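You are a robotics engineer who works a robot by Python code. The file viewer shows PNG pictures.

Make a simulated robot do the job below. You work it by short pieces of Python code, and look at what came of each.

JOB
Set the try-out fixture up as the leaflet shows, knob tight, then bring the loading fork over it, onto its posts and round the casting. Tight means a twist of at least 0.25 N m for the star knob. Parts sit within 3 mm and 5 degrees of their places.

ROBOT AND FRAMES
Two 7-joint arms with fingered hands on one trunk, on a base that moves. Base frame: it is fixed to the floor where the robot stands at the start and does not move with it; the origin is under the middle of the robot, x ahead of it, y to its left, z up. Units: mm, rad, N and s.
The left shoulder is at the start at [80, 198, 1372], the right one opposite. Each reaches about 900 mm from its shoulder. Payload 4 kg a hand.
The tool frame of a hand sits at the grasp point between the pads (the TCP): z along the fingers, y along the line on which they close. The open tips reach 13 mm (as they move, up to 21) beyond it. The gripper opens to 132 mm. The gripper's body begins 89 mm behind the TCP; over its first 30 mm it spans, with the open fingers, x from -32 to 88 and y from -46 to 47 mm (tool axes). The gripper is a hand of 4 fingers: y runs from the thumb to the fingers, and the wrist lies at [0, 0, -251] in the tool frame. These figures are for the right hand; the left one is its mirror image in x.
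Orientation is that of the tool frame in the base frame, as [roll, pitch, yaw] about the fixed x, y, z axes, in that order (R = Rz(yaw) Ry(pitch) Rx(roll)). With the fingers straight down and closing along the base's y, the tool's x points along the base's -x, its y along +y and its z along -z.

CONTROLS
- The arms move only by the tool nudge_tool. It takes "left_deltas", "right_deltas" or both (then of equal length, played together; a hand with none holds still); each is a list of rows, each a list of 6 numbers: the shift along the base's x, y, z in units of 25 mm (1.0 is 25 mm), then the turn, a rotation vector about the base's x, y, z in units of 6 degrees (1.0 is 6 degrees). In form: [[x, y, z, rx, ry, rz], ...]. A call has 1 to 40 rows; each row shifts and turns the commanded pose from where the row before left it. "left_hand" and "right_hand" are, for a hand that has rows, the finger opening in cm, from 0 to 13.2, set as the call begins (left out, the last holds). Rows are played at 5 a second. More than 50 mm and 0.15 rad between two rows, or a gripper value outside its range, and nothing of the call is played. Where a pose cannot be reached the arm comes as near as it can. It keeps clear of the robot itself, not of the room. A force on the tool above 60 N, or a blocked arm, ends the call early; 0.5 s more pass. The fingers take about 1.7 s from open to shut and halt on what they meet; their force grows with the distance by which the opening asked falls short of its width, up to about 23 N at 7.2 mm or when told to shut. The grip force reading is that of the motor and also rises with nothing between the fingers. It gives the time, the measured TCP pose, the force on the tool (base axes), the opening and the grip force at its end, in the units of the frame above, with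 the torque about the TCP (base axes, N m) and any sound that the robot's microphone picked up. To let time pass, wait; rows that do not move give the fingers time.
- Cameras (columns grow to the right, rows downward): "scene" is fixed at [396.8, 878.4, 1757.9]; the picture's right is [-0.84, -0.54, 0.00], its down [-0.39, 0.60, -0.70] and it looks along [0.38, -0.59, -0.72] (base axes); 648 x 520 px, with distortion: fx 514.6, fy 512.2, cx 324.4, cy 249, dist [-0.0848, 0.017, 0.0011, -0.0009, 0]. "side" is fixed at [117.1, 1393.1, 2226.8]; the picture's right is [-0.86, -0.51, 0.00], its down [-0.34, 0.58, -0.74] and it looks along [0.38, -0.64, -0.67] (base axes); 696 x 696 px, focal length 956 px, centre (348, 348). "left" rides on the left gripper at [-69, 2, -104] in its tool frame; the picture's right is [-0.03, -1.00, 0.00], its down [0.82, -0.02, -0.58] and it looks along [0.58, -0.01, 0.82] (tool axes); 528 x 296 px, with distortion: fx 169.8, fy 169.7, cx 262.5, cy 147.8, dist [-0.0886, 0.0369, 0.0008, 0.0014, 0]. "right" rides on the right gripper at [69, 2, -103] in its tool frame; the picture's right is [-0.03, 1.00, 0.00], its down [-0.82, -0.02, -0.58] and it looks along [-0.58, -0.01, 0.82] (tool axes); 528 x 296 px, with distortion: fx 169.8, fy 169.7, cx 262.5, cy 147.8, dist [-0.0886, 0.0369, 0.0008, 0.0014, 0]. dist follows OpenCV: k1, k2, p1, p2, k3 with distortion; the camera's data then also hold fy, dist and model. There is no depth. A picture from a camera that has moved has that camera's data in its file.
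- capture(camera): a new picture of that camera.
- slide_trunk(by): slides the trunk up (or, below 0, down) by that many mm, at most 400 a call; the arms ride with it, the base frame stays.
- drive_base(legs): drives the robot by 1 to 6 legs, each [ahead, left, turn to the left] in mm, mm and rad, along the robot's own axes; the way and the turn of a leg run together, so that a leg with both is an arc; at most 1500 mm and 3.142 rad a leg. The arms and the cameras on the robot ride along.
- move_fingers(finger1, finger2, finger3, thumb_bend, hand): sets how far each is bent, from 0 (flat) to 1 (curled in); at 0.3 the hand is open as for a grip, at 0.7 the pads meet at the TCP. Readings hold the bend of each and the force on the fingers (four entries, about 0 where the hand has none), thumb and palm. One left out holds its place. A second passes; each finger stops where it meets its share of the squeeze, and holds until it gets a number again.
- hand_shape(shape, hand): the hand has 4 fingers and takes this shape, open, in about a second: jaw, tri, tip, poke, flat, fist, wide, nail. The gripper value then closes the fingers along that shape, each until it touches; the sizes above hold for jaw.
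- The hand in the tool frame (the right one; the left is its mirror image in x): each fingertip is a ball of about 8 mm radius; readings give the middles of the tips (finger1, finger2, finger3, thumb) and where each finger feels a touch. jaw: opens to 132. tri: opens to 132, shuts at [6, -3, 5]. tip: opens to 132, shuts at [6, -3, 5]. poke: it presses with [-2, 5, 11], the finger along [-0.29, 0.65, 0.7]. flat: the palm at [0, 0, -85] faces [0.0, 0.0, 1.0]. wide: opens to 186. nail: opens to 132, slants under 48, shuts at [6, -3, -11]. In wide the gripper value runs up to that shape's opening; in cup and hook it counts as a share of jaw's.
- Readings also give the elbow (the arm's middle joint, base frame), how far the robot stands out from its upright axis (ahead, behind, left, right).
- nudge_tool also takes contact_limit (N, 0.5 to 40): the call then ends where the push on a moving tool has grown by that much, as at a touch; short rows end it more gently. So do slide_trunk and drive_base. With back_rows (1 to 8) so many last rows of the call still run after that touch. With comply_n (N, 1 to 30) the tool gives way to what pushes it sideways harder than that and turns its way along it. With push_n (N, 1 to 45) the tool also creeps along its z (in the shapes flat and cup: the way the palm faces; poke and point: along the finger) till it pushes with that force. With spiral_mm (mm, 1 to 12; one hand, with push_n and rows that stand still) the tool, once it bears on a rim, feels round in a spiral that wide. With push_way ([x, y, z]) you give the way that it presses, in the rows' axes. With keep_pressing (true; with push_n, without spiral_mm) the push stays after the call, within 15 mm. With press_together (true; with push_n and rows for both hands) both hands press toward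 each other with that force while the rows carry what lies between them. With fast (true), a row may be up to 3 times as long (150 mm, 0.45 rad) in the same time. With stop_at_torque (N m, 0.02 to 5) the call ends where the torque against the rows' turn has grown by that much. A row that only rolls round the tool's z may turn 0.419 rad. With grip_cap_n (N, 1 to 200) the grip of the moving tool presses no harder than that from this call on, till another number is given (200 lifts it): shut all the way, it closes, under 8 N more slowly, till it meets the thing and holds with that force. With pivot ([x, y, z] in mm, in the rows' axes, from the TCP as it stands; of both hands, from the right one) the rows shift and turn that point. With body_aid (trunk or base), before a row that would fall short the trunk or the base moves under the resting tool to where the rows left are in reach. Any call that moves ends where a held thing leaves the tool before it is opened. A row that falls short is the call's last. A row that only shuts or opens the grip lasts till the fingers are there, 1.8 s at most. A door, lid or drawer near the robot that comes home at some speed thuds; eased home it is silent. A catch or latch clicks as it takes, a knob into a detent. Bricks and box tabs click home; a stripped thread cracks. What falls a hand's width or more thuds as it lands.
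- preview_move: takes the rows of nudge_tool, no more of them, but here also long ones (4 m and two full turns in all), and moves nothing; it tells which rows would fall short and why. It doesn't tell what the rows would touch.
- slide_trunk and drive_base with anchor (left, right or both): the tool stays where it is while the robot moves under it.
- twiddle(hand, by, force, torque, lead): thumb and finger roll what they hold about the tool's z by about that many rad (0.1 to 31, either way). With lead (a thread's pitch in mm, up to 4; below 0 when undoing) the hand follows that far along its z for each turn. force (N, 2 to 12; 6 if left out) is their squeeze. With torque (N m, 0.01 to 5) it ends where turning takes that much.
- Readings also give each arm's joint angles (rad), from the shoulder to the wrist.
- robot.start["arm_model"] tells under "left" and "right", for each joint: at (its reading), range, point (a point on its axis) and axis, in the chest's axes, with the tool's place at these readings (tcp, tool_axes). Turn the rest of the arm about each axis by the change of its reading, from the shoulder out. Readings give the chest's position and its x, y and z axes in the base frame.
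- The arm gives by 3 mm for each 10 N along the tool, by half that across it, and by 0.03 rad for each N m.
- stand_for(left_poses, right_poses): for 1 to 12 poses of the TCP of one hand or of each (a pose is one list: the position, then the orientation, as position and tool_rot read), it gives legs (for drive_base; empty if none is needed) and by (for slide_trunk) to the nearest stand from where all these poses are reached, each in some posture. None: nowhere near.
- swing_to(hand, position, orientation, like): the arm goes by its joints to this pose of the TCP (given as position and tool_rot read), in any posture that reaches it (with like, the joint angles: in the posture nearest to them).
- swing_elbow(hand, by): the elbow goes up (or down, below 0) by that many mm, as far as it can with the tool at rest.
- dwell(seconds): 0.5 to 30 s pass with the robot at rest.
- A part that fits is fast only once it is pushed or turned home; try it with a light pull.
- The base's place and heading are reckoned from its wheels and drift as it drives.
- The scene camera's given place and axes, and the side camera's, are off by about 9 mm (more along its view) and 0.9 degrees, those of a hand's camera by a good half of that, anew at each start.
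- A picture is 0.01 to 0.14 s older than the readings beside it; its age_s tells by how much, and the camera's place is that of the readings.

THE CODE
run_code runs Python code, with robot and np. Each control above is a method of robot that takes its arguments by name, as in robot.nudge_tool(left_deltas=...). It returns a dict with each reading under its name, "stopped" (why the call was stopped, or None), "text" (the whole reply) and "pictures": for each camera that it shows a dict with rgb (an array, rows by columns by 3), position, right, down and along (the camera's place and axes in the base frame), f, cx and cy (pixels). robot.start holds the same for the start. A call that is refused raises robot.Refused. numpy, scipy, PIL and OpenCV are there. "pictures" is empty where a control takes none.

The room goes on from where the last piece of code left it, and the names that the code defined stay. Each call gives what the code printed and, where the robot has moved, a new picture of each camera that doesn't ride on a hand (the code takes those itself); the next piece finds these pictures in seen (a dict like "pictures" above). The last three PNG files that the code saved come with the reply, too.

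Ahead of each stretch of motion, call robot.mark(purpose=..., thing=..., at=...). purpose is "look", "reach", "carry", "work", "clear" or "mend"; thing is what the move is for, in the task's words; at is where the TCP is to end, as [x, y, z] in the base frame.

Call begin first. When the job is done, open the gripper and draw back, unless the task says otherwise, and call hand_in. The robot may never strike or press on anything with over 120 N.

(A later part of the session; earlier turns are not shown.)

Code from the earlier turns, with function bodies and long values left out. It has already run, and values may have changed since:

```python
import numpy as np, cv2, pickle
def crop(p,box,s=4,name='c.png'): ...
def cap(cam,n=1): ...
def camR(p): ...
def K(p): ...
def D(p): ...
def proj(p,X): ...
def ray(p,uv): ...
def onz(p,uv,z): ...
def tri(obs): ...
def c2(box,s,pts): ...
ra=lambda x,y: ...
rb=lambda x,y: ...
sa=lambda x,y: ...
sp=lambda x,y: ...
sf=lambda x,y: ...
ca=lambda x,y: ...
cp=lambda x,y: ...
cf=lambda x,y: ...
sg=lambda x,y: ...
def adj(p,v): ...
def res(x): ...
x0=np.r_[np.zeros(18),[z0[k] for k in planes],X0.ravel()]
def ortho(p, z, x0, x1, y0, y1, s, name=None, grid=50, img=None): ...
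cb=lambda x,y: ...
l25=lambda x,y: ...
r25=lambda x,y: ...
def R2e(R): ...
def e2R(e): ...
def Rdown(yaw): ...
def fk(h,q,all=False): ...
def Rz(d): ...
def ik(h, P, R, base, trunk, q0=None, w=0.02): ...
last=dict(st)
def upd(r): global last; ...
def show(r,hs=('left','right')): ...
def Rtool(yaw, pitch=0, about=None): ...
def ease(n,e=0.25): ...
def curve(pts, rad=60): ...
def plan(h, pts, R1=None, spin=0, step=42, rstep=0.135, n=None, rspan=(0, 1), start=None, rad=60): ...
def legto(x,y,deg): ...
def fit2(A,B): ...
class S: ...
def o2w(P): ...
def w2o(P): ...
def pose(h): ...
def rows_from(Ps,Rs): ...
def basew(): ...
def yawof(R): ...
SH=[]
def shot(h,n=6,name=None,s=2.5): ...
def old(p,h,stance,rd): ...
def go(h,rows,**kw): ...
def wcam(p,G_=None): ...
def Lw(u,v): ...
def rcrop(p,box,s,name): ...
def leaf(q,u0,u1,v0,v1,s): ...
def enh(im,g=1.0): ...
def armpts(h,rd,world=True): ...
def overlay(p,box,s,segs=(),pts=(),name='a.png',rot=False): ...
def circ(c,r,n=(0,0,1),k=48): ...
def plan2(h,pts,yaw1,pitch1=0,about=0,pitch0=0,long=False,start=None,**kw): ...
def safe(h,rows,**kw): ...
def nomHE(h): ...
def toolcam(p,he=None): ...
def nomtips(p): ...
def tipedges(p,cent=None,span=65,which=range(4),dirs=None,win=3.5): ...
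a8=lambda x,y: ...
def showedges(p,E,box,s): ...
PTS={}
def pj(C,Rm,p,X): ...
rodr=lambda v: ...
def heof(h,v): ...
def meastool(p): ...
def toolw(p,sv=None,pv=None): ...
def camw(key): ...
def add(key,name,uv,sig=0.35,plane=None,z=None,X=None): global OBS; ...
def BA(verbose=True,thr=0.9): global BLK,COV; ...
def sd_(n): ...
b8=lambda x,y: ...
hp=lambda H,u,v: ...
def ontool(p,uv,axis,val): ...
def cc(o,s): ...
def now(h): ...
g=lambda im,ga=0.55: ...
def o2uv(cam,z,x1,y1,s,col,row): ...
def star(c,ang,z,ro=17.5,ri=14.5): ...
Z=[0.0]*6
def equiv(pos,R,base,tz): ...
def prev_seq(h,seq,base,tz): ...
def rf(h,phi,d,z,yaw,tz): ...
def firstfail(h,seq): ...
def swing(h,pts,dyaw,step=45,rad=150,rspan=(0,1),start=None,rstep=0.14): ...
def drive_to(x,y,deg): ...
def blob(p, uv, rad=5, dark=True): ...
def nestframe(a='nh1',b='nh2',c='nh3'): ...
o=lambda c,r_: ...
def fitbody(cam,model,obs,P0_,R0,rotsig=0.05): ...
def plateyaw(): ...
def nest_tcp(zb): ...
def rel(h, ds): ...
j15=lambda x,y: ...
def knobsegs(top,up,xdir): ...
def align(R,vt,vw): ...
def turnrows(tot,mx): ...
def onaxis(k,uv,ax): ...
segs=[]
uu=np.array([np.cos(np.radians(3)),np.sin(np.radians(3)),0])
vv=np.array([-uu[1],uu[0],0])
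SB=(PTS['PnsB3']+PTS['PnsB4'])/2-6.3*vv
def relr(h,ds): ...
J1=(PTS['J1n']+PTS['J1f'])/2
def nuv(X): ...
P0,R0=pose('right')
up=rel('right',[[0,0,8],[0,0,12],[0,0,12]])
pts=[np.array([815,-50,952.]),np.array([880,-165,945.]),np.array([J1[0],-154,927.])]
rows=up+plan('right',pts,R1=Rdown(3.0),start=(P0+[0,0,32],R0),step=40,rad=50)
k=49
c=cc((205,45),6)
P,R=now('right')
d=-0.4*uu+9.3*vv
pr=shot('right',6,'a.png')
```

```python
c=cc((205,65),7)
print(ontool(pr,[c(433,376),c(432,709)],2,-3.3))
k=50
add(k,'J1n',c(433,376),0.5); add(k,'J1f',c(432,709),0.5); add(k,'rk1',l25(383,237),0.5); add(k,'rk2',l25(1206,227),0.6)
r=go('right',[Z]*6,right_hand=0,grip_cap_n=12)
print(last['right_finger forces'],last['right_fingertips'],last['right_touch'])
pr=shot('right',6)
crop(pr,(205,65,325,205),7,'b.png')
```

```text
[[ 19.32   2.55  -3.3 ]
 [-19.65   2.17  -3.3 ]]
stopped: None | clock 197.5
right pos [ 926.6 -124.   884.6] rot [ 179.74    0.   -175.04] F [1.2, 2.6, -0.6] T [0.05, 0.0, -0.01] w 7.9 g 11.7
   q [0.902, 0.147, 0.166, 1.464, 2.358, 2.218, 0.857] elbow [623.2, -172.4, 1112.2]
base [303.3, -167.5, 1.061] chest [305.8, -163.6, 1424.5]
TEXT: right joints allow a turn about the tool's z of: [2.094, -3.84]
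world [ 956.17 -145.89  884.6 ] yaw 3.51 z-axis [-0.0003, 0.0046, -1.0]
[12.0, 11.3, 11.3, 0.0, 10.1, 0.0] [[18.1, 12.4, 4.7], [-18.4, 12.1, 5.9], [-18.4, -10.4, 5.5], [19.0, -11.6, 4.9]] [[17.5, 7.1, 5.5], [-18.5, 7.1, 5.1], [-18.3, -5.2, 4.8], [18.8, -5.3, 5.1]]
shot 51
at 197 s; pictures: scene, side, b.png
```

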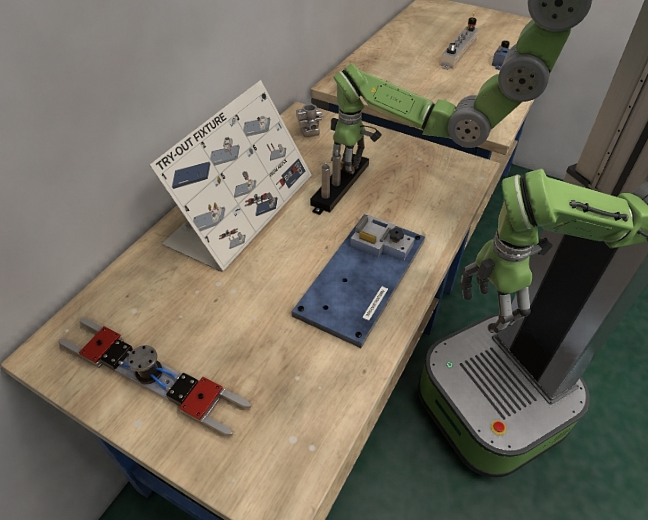

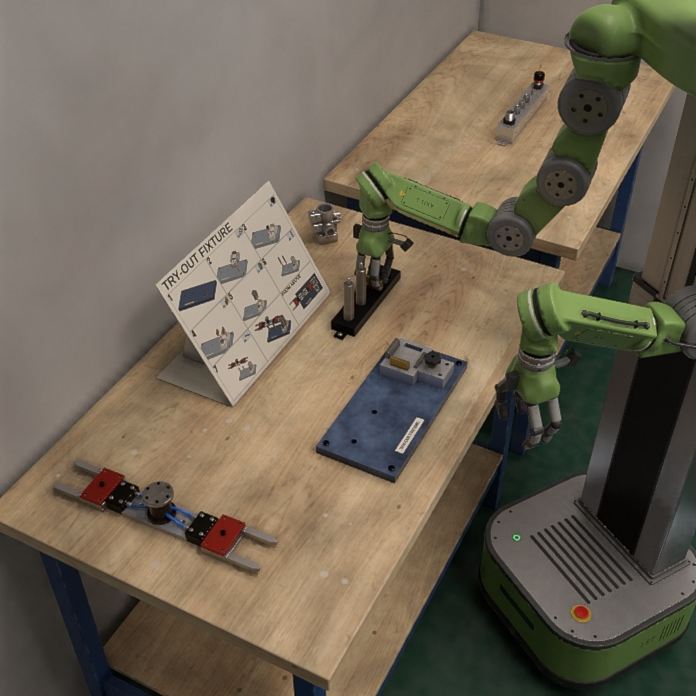

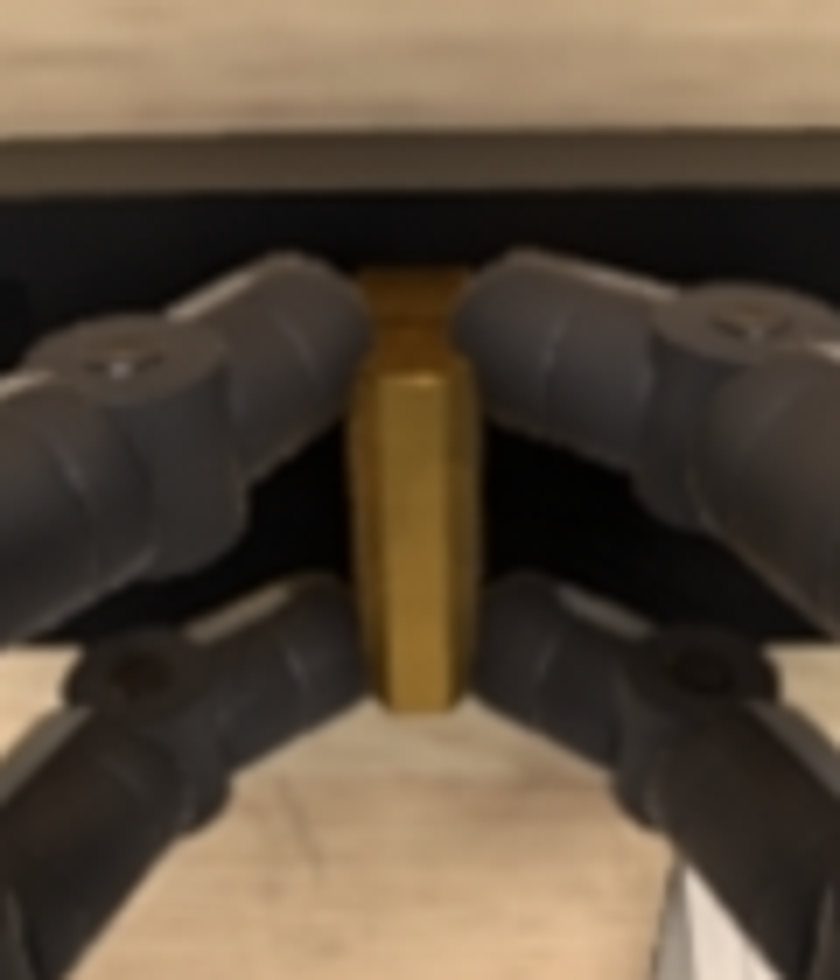

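```python
BA(False)
SA=np.mean([PTS['PnsA%d'%i] for i in (1,2,3,4)],axis=0)
P0,R0=pose('right')
up=rel('right',[[0,0,5],[0,0,8],[0,-2,12],[-2,-5,14]])
tgt=SA-1.0*vv-0.3*uu; tgt[2]=926
pts=[np.array([885,-165,942.]),np.array([815,-55,945.]),tgt]
rows=up+plan('right',pts,R1=Rdown(3.0),start=(P0+[-2,-7,39],R0),step=40,rad=50)
print(np.round(np.array(rows)[:,:3]*25,1),tgt)
robot.mark(purpose='carry',thing='second brass jaw',at=list(map(float,w2o(np.array([SA[0],SA[1],902.])))))
r=safe('right',rows)
pr=shot('right',8,'a.png')
crop(pr,(215,70,315,170),9,'b.png')
```

```text
[[  0.    0.    5. ]
 [  0.    0.    8. ]
 [  0.1  -2.   12. ]
 [ -1.9  -5.   14. ]
 [-13.5  -2.7   3.6]
 [-30.1  -3.1   7.6]
 [-34.7  13.3   6.6]
 [-24.5  29.2   2. ]
 [-21.3  31.8   0.5]
 [-20.8  32.1  -2.5]
 [-20.   32.1  -5.9]
 [-16.   26.1  -6.5]
 [ -7.3  11.9  -3. ]] [770.38  22.46 926.  ]
13 rows
stopped: None | clock 200.5
right pos [736.7  42.7 929.8] rot [-179.74   -0.29 -175.61] F [-0.8, -0.5, -1.2] T [-0.05, 0.02, -0.02] w 7.1 g 11.6
   q [0.253, -0.152, 0.255, 1.869, 2.075, 2.602, 1.237] elbow [532.9, -170.4, 1096.9]
base [303.3, -167.5, 1.061] chest [304.6, -163.4, 1424.3]
TEXT: right joints allow a turn about the tool's z of: [1.745, -4.538]
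world [770.5   25.52 929.8 ] yaw 2.94 z-axis [-0.0048, -0.0048, -1.0]
shot 52
at 200 s; pictures: scene, side, a.png, b.png
```

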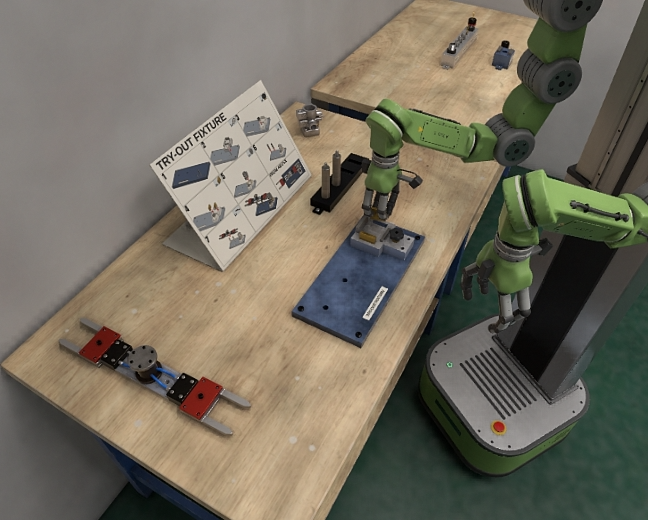

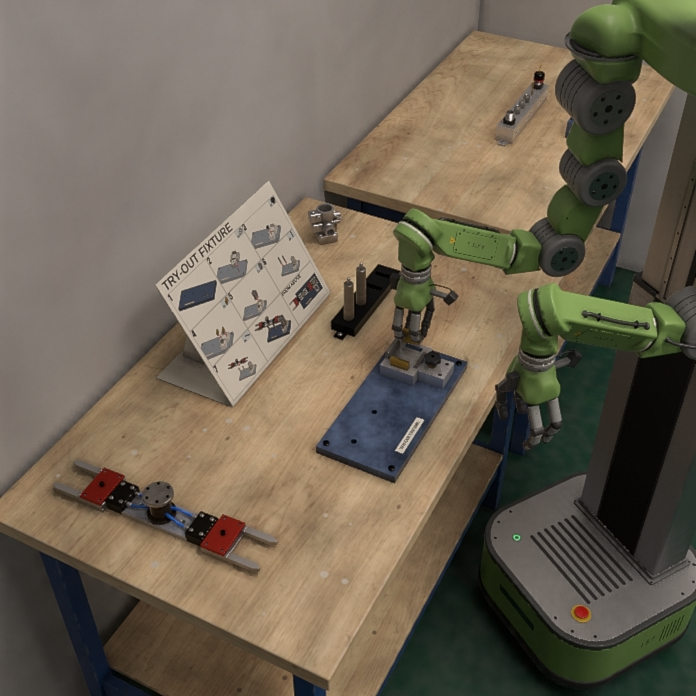

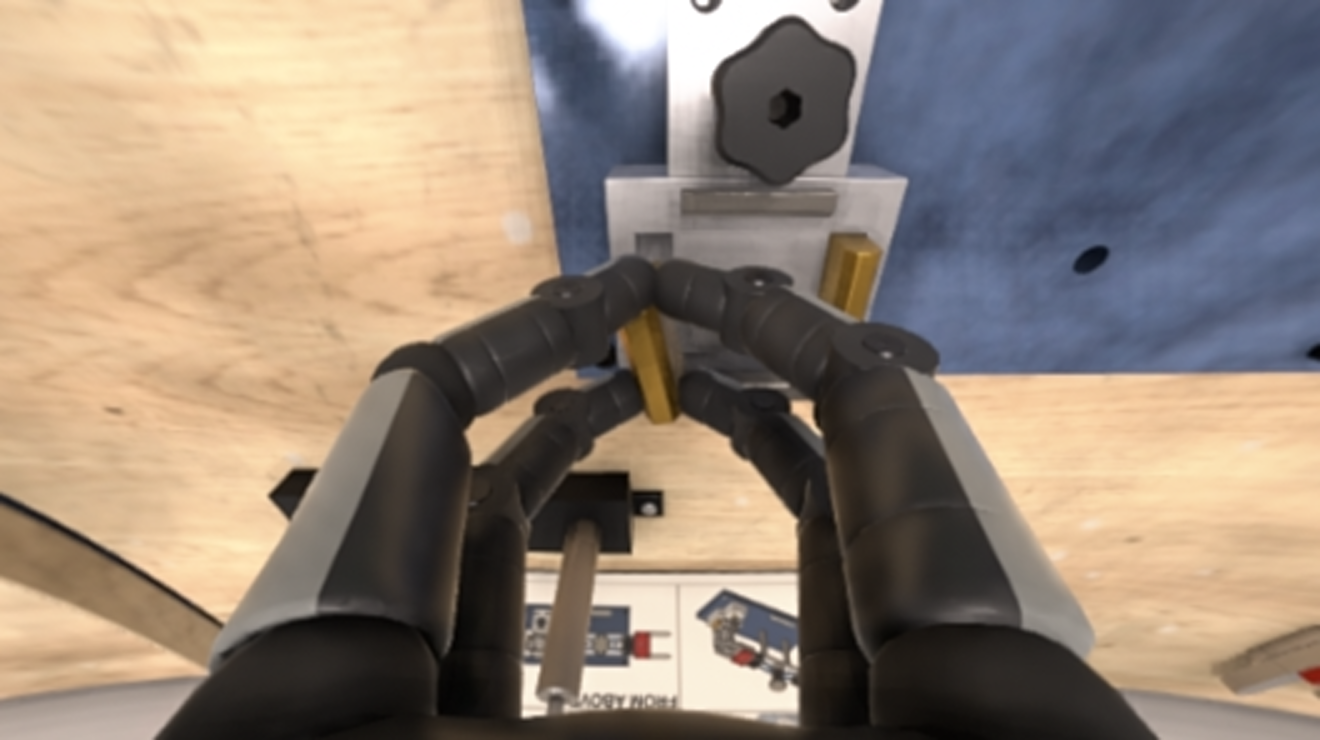

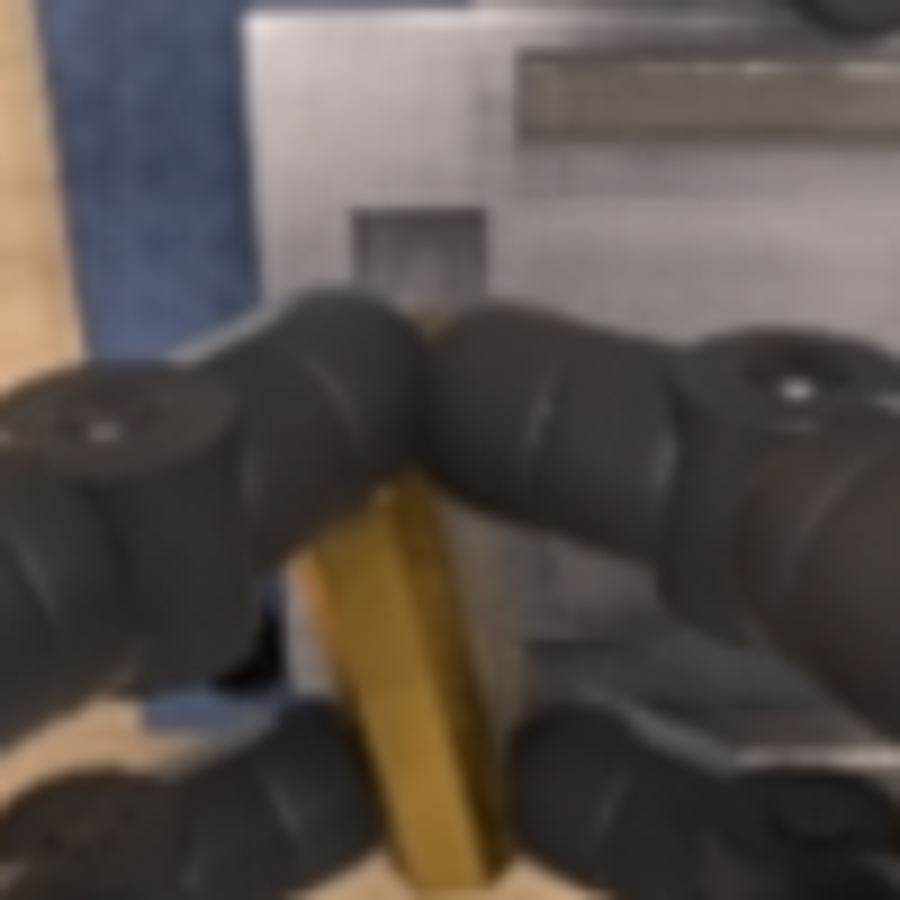

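```python
print(last['right_finger forces'],last['right_fingertips'],last['right_touch'])
pr=shot('right',12)
crop(pr,(225,95,295,180),11,'a.png')
ps=cap('side',12)
crop(ps,(380,315,450,385),13,'b.png')
pc=cap('scene',12)
crop(pc,(345,190,415,260),13,'c.png')
```

```text
[7.7, 10.7, 12.9, 0.0, 9.5, 0.0] [[17.8, 5.0, 2.8], [-18.4, 12.1, 5.9], [-17.8, -10.5, 4.9], [20.2, -6.7, 3.5]] [[17.8, -0.6, 3.3], [-18.9, 6.8, 5.3], [-17.0, -6.0, 5.1], [18.5, -3.4, 3.2]]
shot 53
at 200 s; pictures: a.png, b.png, c.png
```

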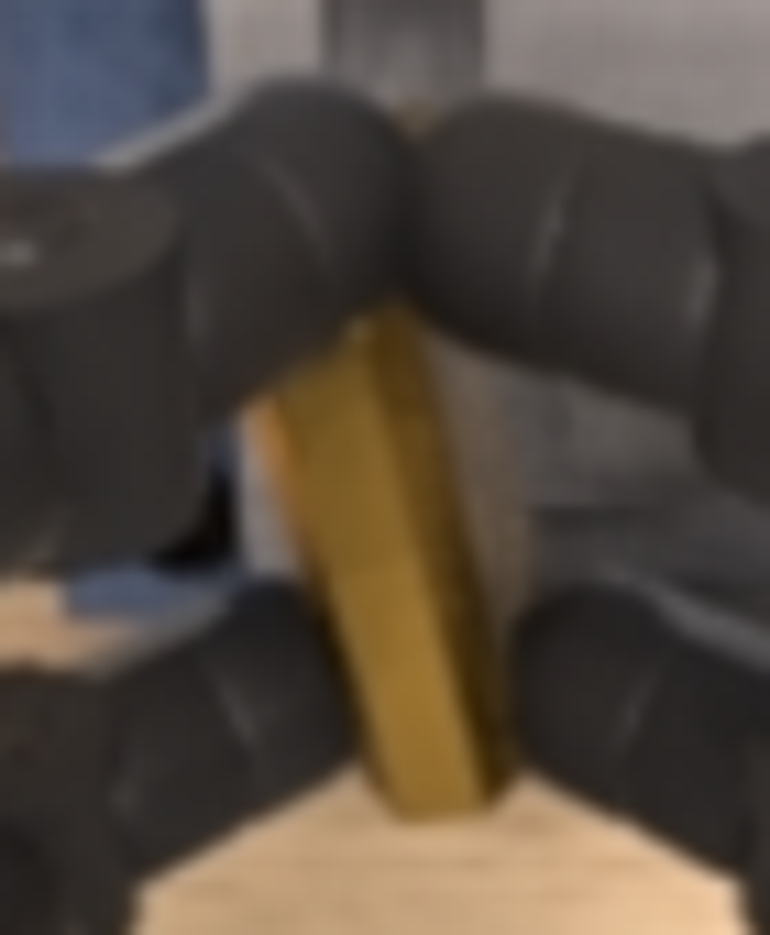

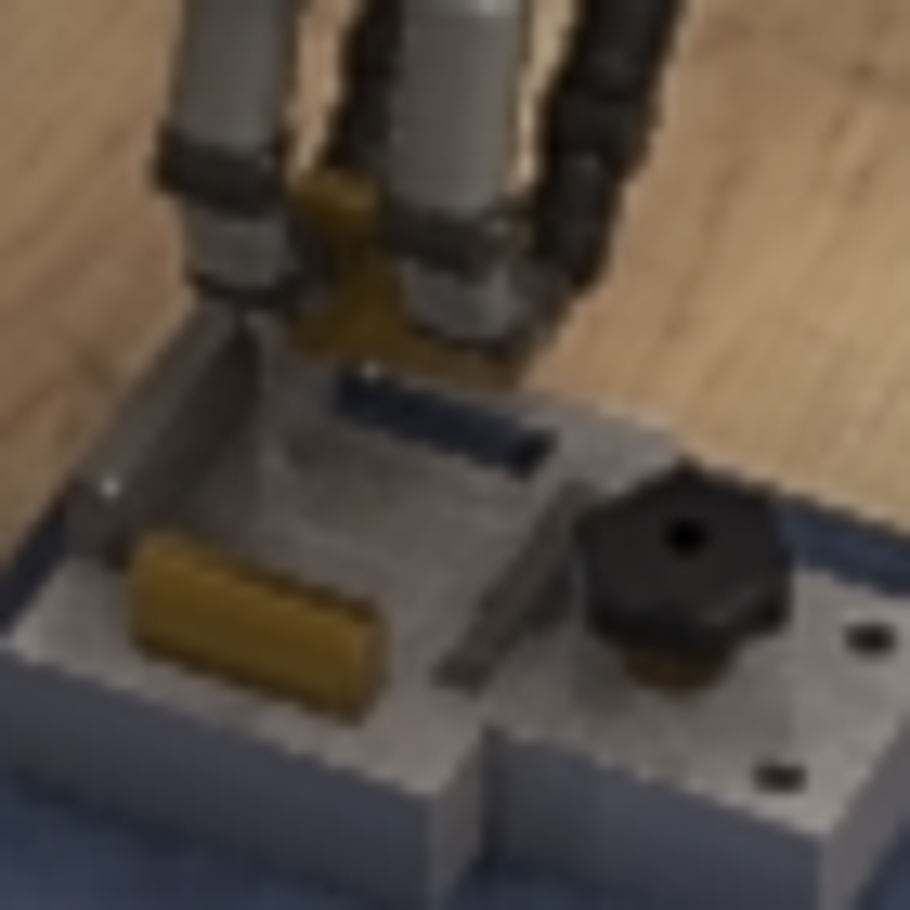

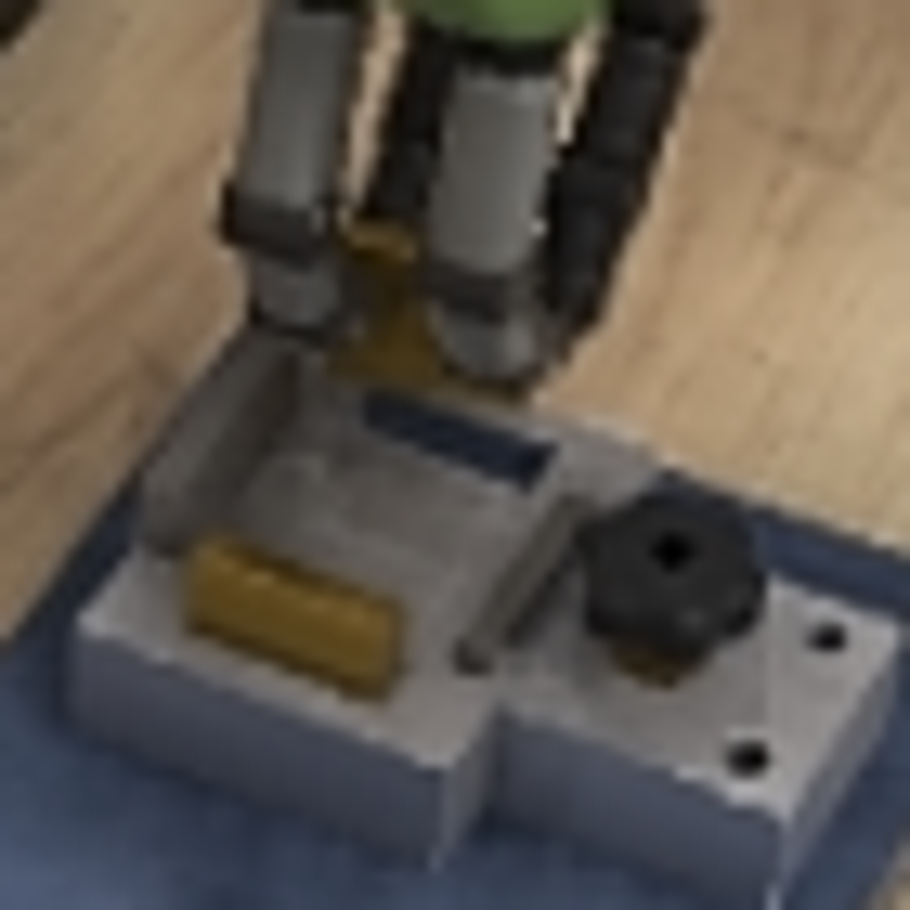

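```python
k=52; c=cc((215,70),9)
add(k,'PnsA2',c(351,208)); add(k,'PnsA3',c(488,208)); add(k,'Pnw1',c(245,13)); add(k,'Pnw2',l25(908,178),0.5)
add(k,'PnsB2',l25(832,233),0.6); add(k,'PnsB3',l25(867,233),0.6)
b=blob(SH[52],l25(1091,259),10,True); add(k,'hA',b,0.4); add(k,'s16',l25(517,228),0.7)
BA(False)
Pt,Rt=toolw(SH[52]); print(Pt,yawof(Rt))
from scipy.optimize import least_squares
from scipy.spatial.transform import Rotation as Rot
cw=camw(52); cs=camw('side'); cn=camw('scene')
def jawedges(H=31,tw=3.1,ch=4):
    E={}
    for nm,b_,c_ in [('t+',tw,0),('t-',-tw,0),('c+',6,-ch),('c-',-6,-ch),('b+',6,-H),('b-',-6,-H)]:
        E[nm]=np.array([[-20,b_,c_],[20,b_,c_]],float)
    for s_,nm in [(20,'f'),(-20,'n')]:
        E['top'+nm]=np.array([[s_,-tw,0],[s_,tw,0]],float)
        E['v+'+nm]=np.array([[s_,6,-ch],[s_,6,-H]],float)
        E['v-'+nm]=np.array([[s_,-6,-ch],[s_,-6,-H]],float)
        E['bot'+nm]=np.array([[s_,-6,-H],[s_,6,-H]],float)
        E['ch+'+nm]=np.array([[s_,tw,0],[s_,6,-ch]],float)
        E['ch-'+nm]=np.array([[s_,-tw,0],[s_,-6,-ch]],float)
    return E
E=jawedges()
# check the model on the seated jaw
segsB=[(SB+[0,0,18]+(Rz(np.radians(3))@e[0]),SB+[0,0,18]+(Rz(np.radians(3))@e[1])) for e in E.values()] if False else None
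print(Rz(3).round(3))
c1=cc((225,95),11); c2=cc((380,315),13); c3=cc((345,190),13)
LO=[(cw,'t+',c1(483,812),.4),(cw,'t+',c1(420,555),.4),(cw,'t+',c1(367,340),.4),(cw,'t-',c1(398,821),.4),(cw,'t-',c1(325,575),.5),(cw,'t-',c1(278,410),.5),
    (cw,'topf',c1(440,818),.4),(cw,'c+',c1(470,520),.5),(cw,'c+',c1(425,360),.5),(cw,'c+',c1(518,772),.6),(cw,'b+',c1(528,520),.8),(cw,'b+',c1(497,385),.8),
    (cw,'topn',c1(360,328),1.0),
    (cs,'b+',c2(305,350),.5),(cs,'b+',c2(490,390),.5),(cn,'b+',c3(345,374),.5),(cn,'b+',c3(505,398),.5),(cs,'v+f',c2(292,335),.7),(cn,'v+f',c3(335,362),.7),(cs,'v+n',c2(510,380),.7)]
def res(x):
    Rj=Rot.from_rotvec(x[3:6]).as_matrix(); Pj=x[:3]; out=[]
    for cam,nm,uv,sg in LO:
        pts=np.linspace(E[nm][0],E[nm][1],9)@Rj.T+Pj
        q=proj(cam,pts); uv=np.array(uv).ravel()
        i=np.argmin(np.linalg.norm((q[1:]+q[:-1])/2-uv,axis=1)); t=q[i+1]-q[i]; t/=np.linalg.norm(t)
        out.append((t[0]*(uv-q[i])[1]-t[1]*(uv-q[i])[0])/sg)
    for tp,b_ in [([-18.9,6.8,5.3],6),([-17,-6,5.1],-6)]:
        out.append(((Rj.T@(Pt+Rt@np.array(tp)-Pj))[1]-b_)/1.0)
    return np.array(out)
x0=np.r_[Pt+[2,-2,3],0.1,0,0.2]
s=least_squares(res,x0); print(s.fun.round(1)); 
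cov=np.linalg.inv(s.jac.T@s.jac); print(np.sqrt(np.diag(cov))*[1,1,1,57,57,57])
Pj=s.x[:3]; Rj=Rot.from_rotvec(s.x[3:]).as_matrix(); print(Pj,Rot.from_matrix(Rj).as_euler('xyz',degrees=True), Rt.T@(Pj-Pt))
segs=[e@Rj.T+Pj for e in E.values()]+[e@Rot.from_euler('z',3,degrees=True).as_matrix().T+SB+[0,0,18] for e in E.values()]
cw2=dict(cw); cw2['rgb']=pr['rgb']; cs2=dict(cs); cs2['rgb']=ps['rgb']; cn2=dict(cn); cn2['rgb']=pc['rgb']
overlay(cw2,(225,95,295,180),11,segs,name='a.png'); overlay(cs2,(380,315,450,385),13,segs,name='b.png'); overlay(cn2,(345,190,415,260),13,segs,name='c.png')
```

```text
[771.8   24.77 929.52] 2.9790390694972118
[[ 1.   -0.05  0.  ]
 [ 0.05  1.    0.  ]
 [ 0.    0.    1.  ]]
Traceback (most recent call last):
  File "code107", line 27, in <module>
    LO=[(cw,'t+',c1(483,812),.4),(cw,'t+',c1(420,555),.4),(cw,'t+',c1(367,340),.4),(cw,'t-',c1(398,821),.4),(cw,'t-',c1(325,575),.5),(cw,'t-',c1(278,410),.5),
                 ~~^^^^^^^^^
  File "code30", line 2, in <lambda>
    def cc(o,s): return lambda x,y:c2(o,s,[(x,y)])[0]
                                   ~~^^^^^^^^^^^^^
TypeError: cc.<locals>.<lambda>() takes 2 positional arguments but 3 were given
at 200 s; pictures: none, as the robot has not moved
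```

```python
def c2(o,s,pts): return [(o[0]+(x+.5)/s-.5,o[1]+(y+.5)/s-.5) for x,y in pts]
print(l25(924,248))
q1=cc((225,95),11); q2=cc((380,315),13); q3=cc((345,190),13)
LO=[(cw,'t+',q1(483,812),.4),(cw,'t+',q1(420,555),.4),(cw,'t+',q1(367,340),.4),(cw,'t-',q1(398,821),.4),(cw,'t-',q1(325,575),.5),(cw,'t-',q1(278,410),.5),
    (cw,'topf',q1(440,818),.4),(cw,'c+',q1(470,520),.5),(cw,'c+',q1(425,360),.5),(cw,'c+',q1(518,772),.6),(cw,'b+',q1(528,520),.8),(cw,'b+',q1(497,385),.8),
    (cw,'topn',q1(360,328),1.0),
    (cs,'b+',q2(305,350),.5),(cs,'b+',q2(490,390),.5),(cn,'b+',q3(345,374),.5),(cn,'b+',q3(505,398),.5),(cs,'v+f',q2(292,335),.7),(cn,'v+f',q3(335,362),.7),(cs,'v+n',q2(510,380),.7)]
def jres(x):
    Rj=Rot.from_rotvec(x[3:6]).as_matrix(); Pj=x[:3]; out=[]
    for cam,nm,uv,sg in LO:
        pts=np.linspace(E[nm][0],E[nm][1],9)@Rj.T+Pj
        q=proj(cam,pts); uv=np.array(uv).ravel()
        i=np.argmin(np.linalg.norm((q[1:]+q[:-1])/2-uv,axis=1)); t=q[i+1]-q[i]; t/=np.linalg.norm(t)
        out.append((t[0]*(uv-q[i])[1]-t[1]*(uv-q[i])[0])/sg)
    for tp,b_ in [([-18.9,6.8,5.3],6),([-17,-6,5.1],-6)]:
        out.append(((Rj.T@(Pt+Rt@np.array(tp)-Pj))[1]-b_)/1.0)
    return np.array(out)
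x0=np.r_[Pt+[2,-2,3],0.1,0,0.2]
sol=least_squares(jres,x0); print(sol.fun.round(1)); 
cov=np.linalg.inv(sol.jac.T@sol.jac); print(np.sqrt(np.diag(cov))*[1,1,1,57,57,57])
Pj=sol.x[:3]; Rj=Rot.from_rotvec(sol.x[3:]).as_matrix(); print(Pj,Rot.from_matrix(Rj).as_euler('xyz',degrees=True), Rt.T@(Pj-Pt))
segs=[e@Rj.T+Pj for e in E.values()]+[e@Rz(3).T+SB+[0,0,18] for e in E.values()]
cw2=dict(cw); cw2['rgb']=pr['rgb']; cs2=dict(cs); cs2['rgb']=ps['rgb']; cn2=dict(cn); cn2['rgb']=pc['rgb']
overlay(cw2,(225,95,295,180),11,segs,name='a.png'); overlay(cs2,(380,315,450,385),13,segs,name='b.png'); overlay(cn2,(345,190,415,260),13,segs,name='c.png')
```

```text
(369.3, 98.9)
[-0.  -0.2 -0.4 -0.5 -0.2 -0.3 -0.3 -0.2  1.4  1.1 -0.5 -0.1  0.3  0.7 -1.   0.5  1.4 -0.6 -0.9  1.9  0.3  0.1]
[0.62 0.15 0.68 0.91 1.27 0.48]
[776.07  22.33 932.94] [ 2.81  3.53 13.  ] [-4.12 -2.68 -3.43]
at 200 s; pictures: a.png, b.png, c.png
```

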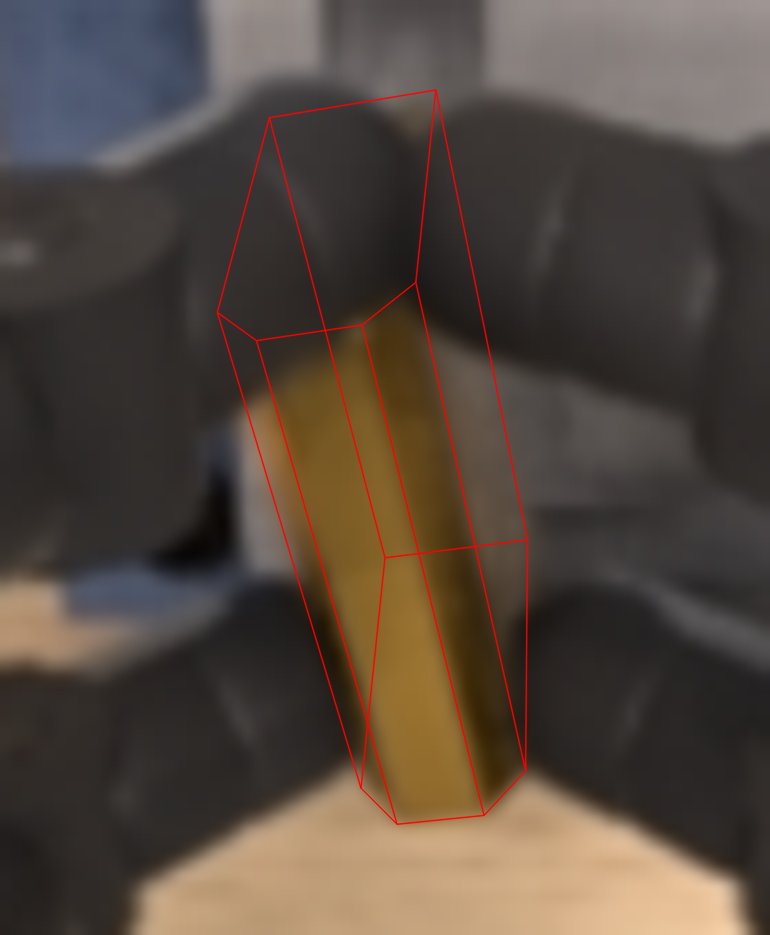

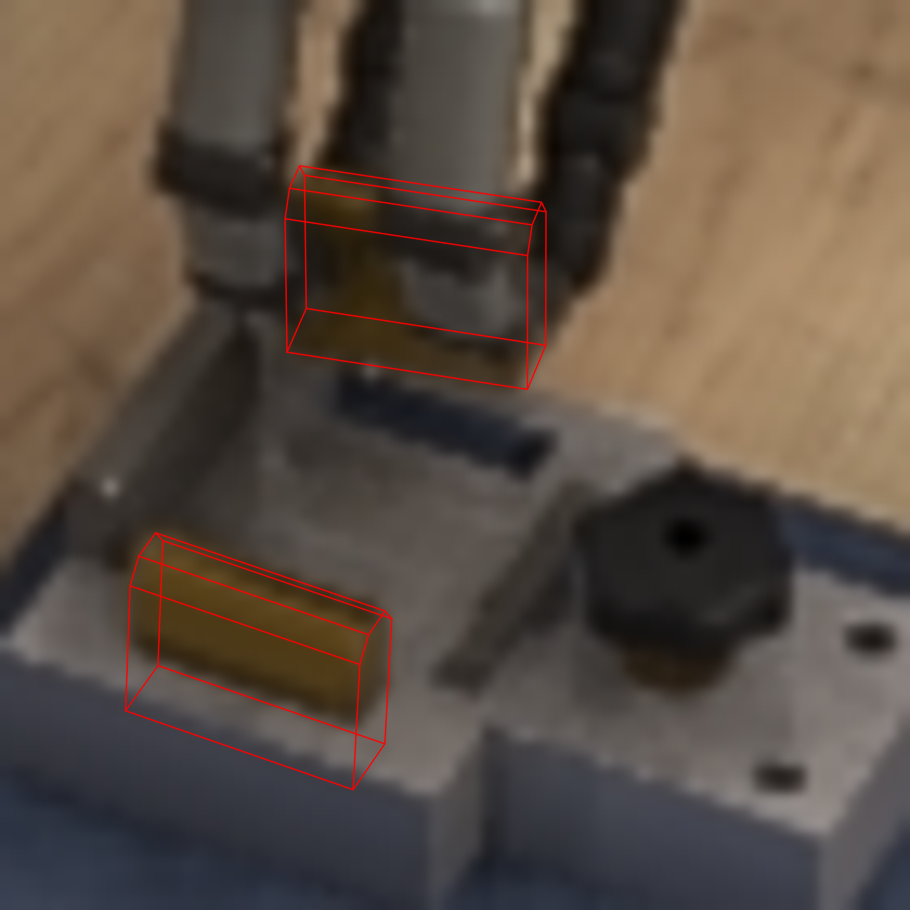

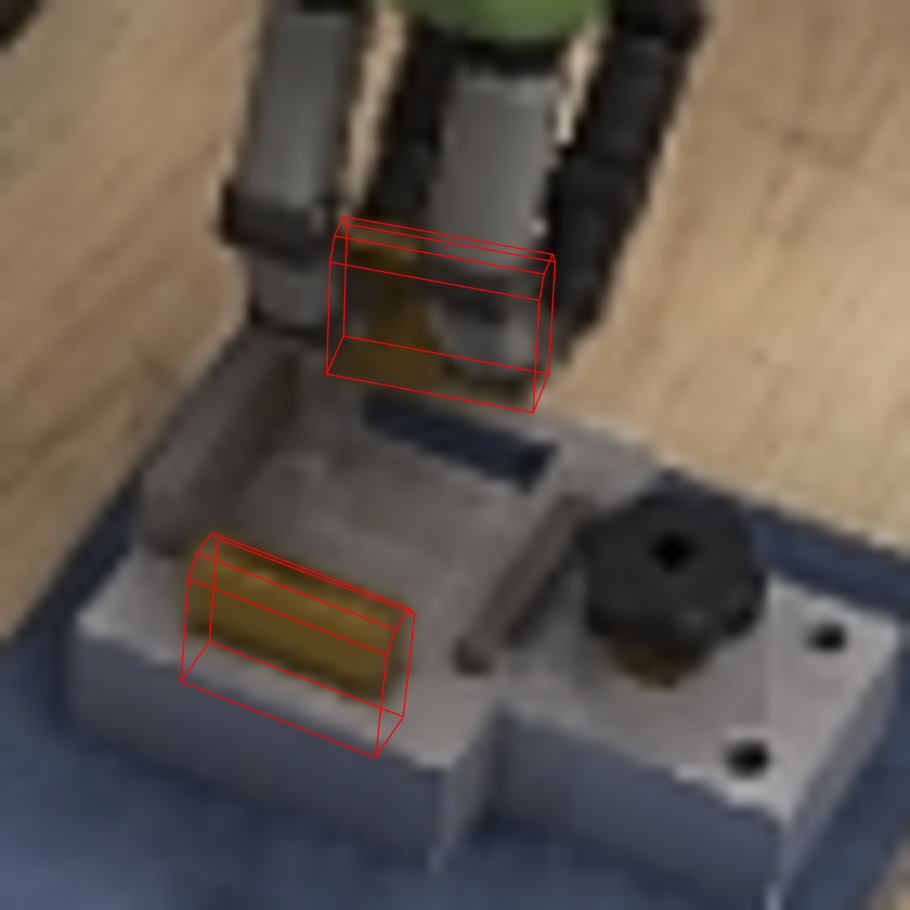

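```python
def moveto_rel(h,dP,dR,n):
    # world shift and world rotation, as n equal rows in the odometry axes
    rv=Rot.from_matrix(dR).as_rotvec()
    a=np.array(w2o(np.zeros(3))); 
    f=lambda v: np.array(w2o(np.array(v,float)))-a
    d=f(dP); w=f(rv)
    wts=np.array([1,2,2,2,2,2,2,2,2,2,2,2,2,2,2,2,2,2,2][:n-1]+[1],float) if n>2 else np.ones(n); wts/=wts.sum()
    return [list(map(float,np.r_[d*t/25,w*t/np.radians(6)])) for t in wts]
bot=Pj+Rj@np.array([0,0,-31.]); print(bot,SA)
dR=Rz(3)@Rj.T
newP=SA+[0,0,5]+dR@(Pt-bot)
print(newP-Pt,Rot.from_matrix(dR).as_rotvec(degrees=True))
rows=moveto_rel('right',newP-Pt,dR,5); print(np.round(rows,2))
robot.mark(purpose='mend',thing='second brass jaw',at=list(map(float,w2o(newP-[0,0,17]))))
Tj=(Rt.T@(Pj-Pt),Rt.T@Rj)
r=safe('right',rows)
pr=shot('right',10,'d.png'); ps=cap('side',10); pc=cap('scene',10)
crop(pr,(215,70,315,170),9,'a.png')
print(last['right_finger forces'],last['right_fingertips'],last['right_touch'])
```

```text
[773.87  23.38 902.04] [770.63  23.48 887.49]
[-4.73  1.68 -9.83] [-2.3  -3.89 -9.91]
[[-0.02  0.01 -0.05 -0.05 -0.08 -0.21]
 [-0.05  0.02 -0.1  -0.09 -0.16 -0.41]
 [-0.05  0.02 -0.1  -0.09 -0.16 -0.41]
 [-0.05  0.02 -0.1  -0.09 -0.16 -0.41]
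 [-0.02  0.01 -0.05 -0.05 -0.08 -0.21]]
5 rows
stopped: None | clock 202.4
right pos [733.   42.5 917.7] rot [-177.67    3.95  174.75] F [0.5, 0.4, -1.0] T [-0.06, 0.0, -0.03] w 7.1 g 12.2
   q [0.178, -0.147, 0.188, 1.899, 2.066, 2.508, 1.527] elbow [526.0, -178.6, 1091.7]
base [303.3, -167.5, 1.061] chest [304.6, -163.5, 1424.3]
TEXT: right joints allow a turn about the tool's z of: [1.396, -4.712]
world [766.91  25.34 917.7 ] yaw -6.69 z-axis [0.0637, -0.0483, -0.9968]
shot 54
[7.7, 10.7, 12.9, 0.0, 9.5, 0.0] [[17.8, 5.0, 2.8], [-18.4, 12.1, 5.9], [-17.8, -10.5, 4.9], [20.2, -6.7, 3.5]] [[18.5, 0.1, 3.0], [-18.6, 7.2, 5.0], [-16.6, -5.7, 5.3], [17.2, -4.0, 3.5]]
at 202 s; pictures: scene, side, d.png, a.png
```

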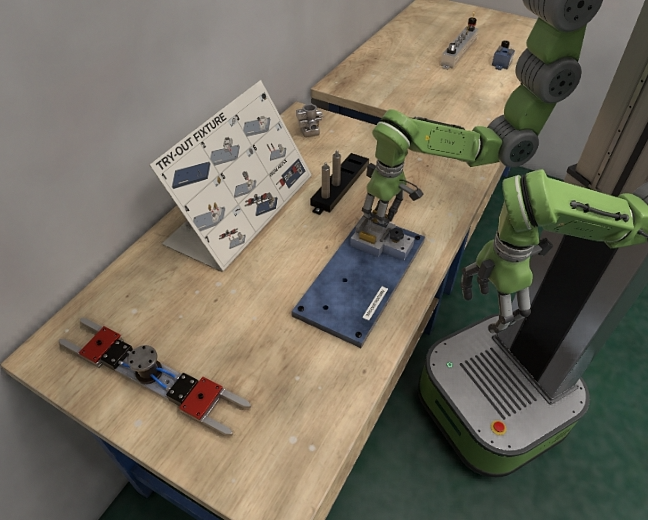

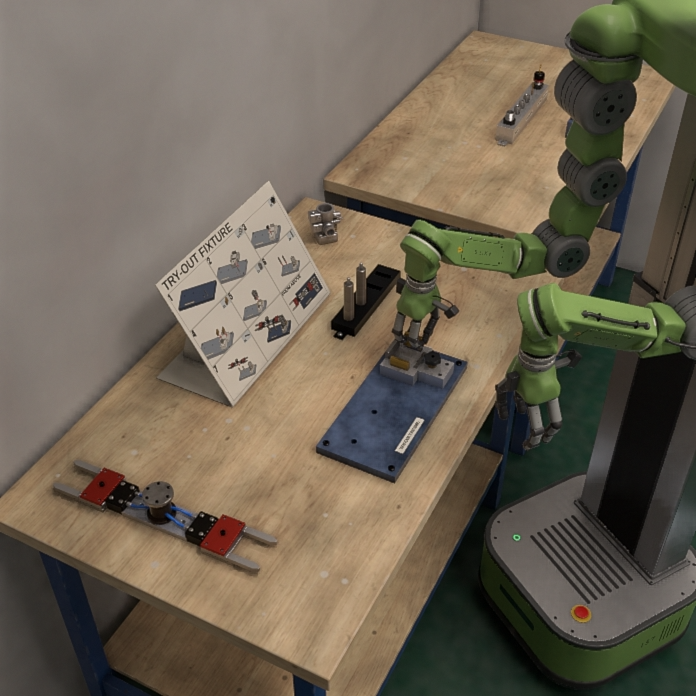

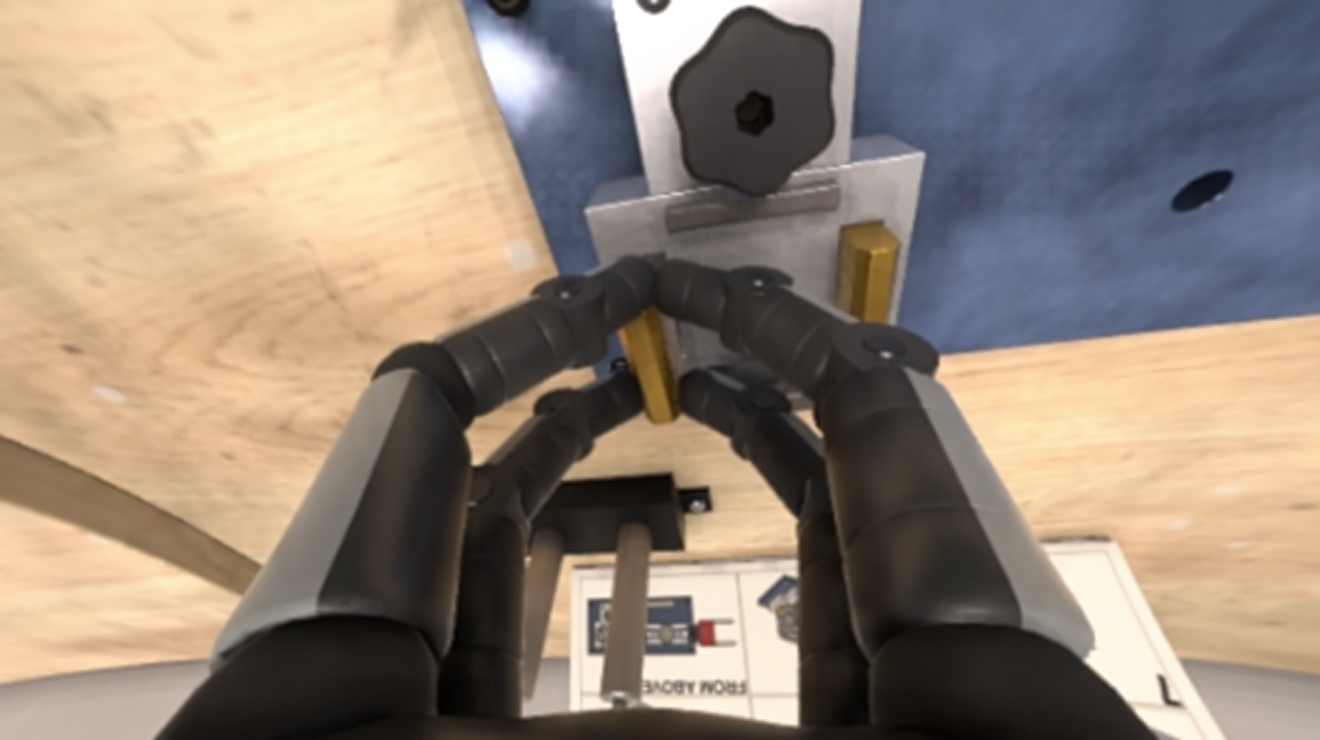

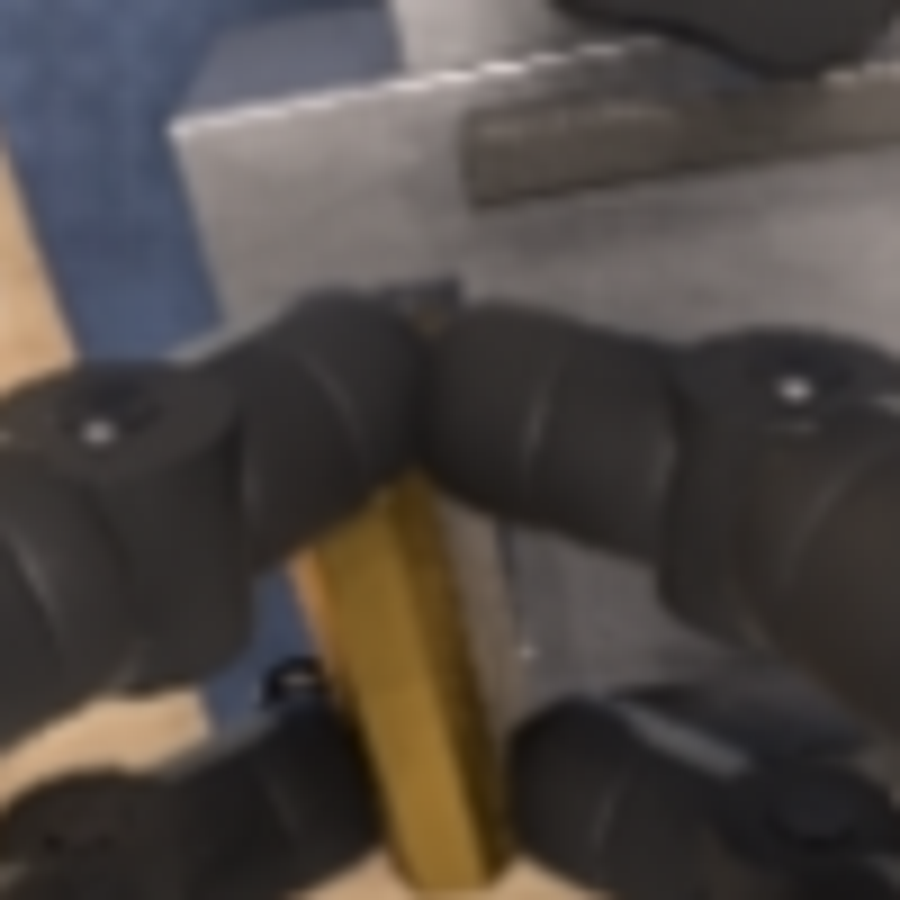

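```python
k=54; c=cc((215,70),9)
add(k,'PnsA3',c(460,276),0.5); add(k,'Pnw1',c(170,126)); add(k,'Pnw2',l25(925,152),0.5)
add(k,'PnsB2',l25(840,226),0.6); add(k,'PnsB3',l25(883,220),0.6)
b=blob(SH[54],l25(1202,190),14,True); add(k,'hA',b,0.4); add(k,'s16',l25(520,255),0.7)
add(k,'k2',l25(1600,0),0.7) if False else None
BA(False)
Pt,Rt=toolw(SH[54]); Pj=Pt+Rt@Tj[0]; Rj=Rt@Tj[1]
print(Pt,Rot.from_matrix(Rj).as_euler('xyz',degrees=True),nuv(Pj+Rj@np.array([0,0,-31.])),nuv(SA))
segs=[e@Rj.T+Pj for e in E.values()]
sl=np.array([PTS['PnsA%d'%i] for i in (1,2,3,4,1)])
segs+= [sl[i:i+2] for i in range(4)]
cw2=dict(camw(54)); cw2['rgb']=pr['rgb']; cs2=dict(camw('side')); cs2['rgb']=ps['rgb']; cn2=dict(camw('scene')); cn2['rgb']=pc['rgb']
overlay(cw2,(225,90,295,175),11,segs,name='a.png'); 
crop(ps,(390,325,440,370),18,'b.png'); crop(pc,(358,200,408,245),18,'c.png')
```

```text
[766.84  25.29 918.25] [ 0.06 -0.24  3.17] [ 57.5 -33.7 891.1] [ 57.7 -32.6 887.5]
at 202 s; pictures: a.png, b.png, c.png
```

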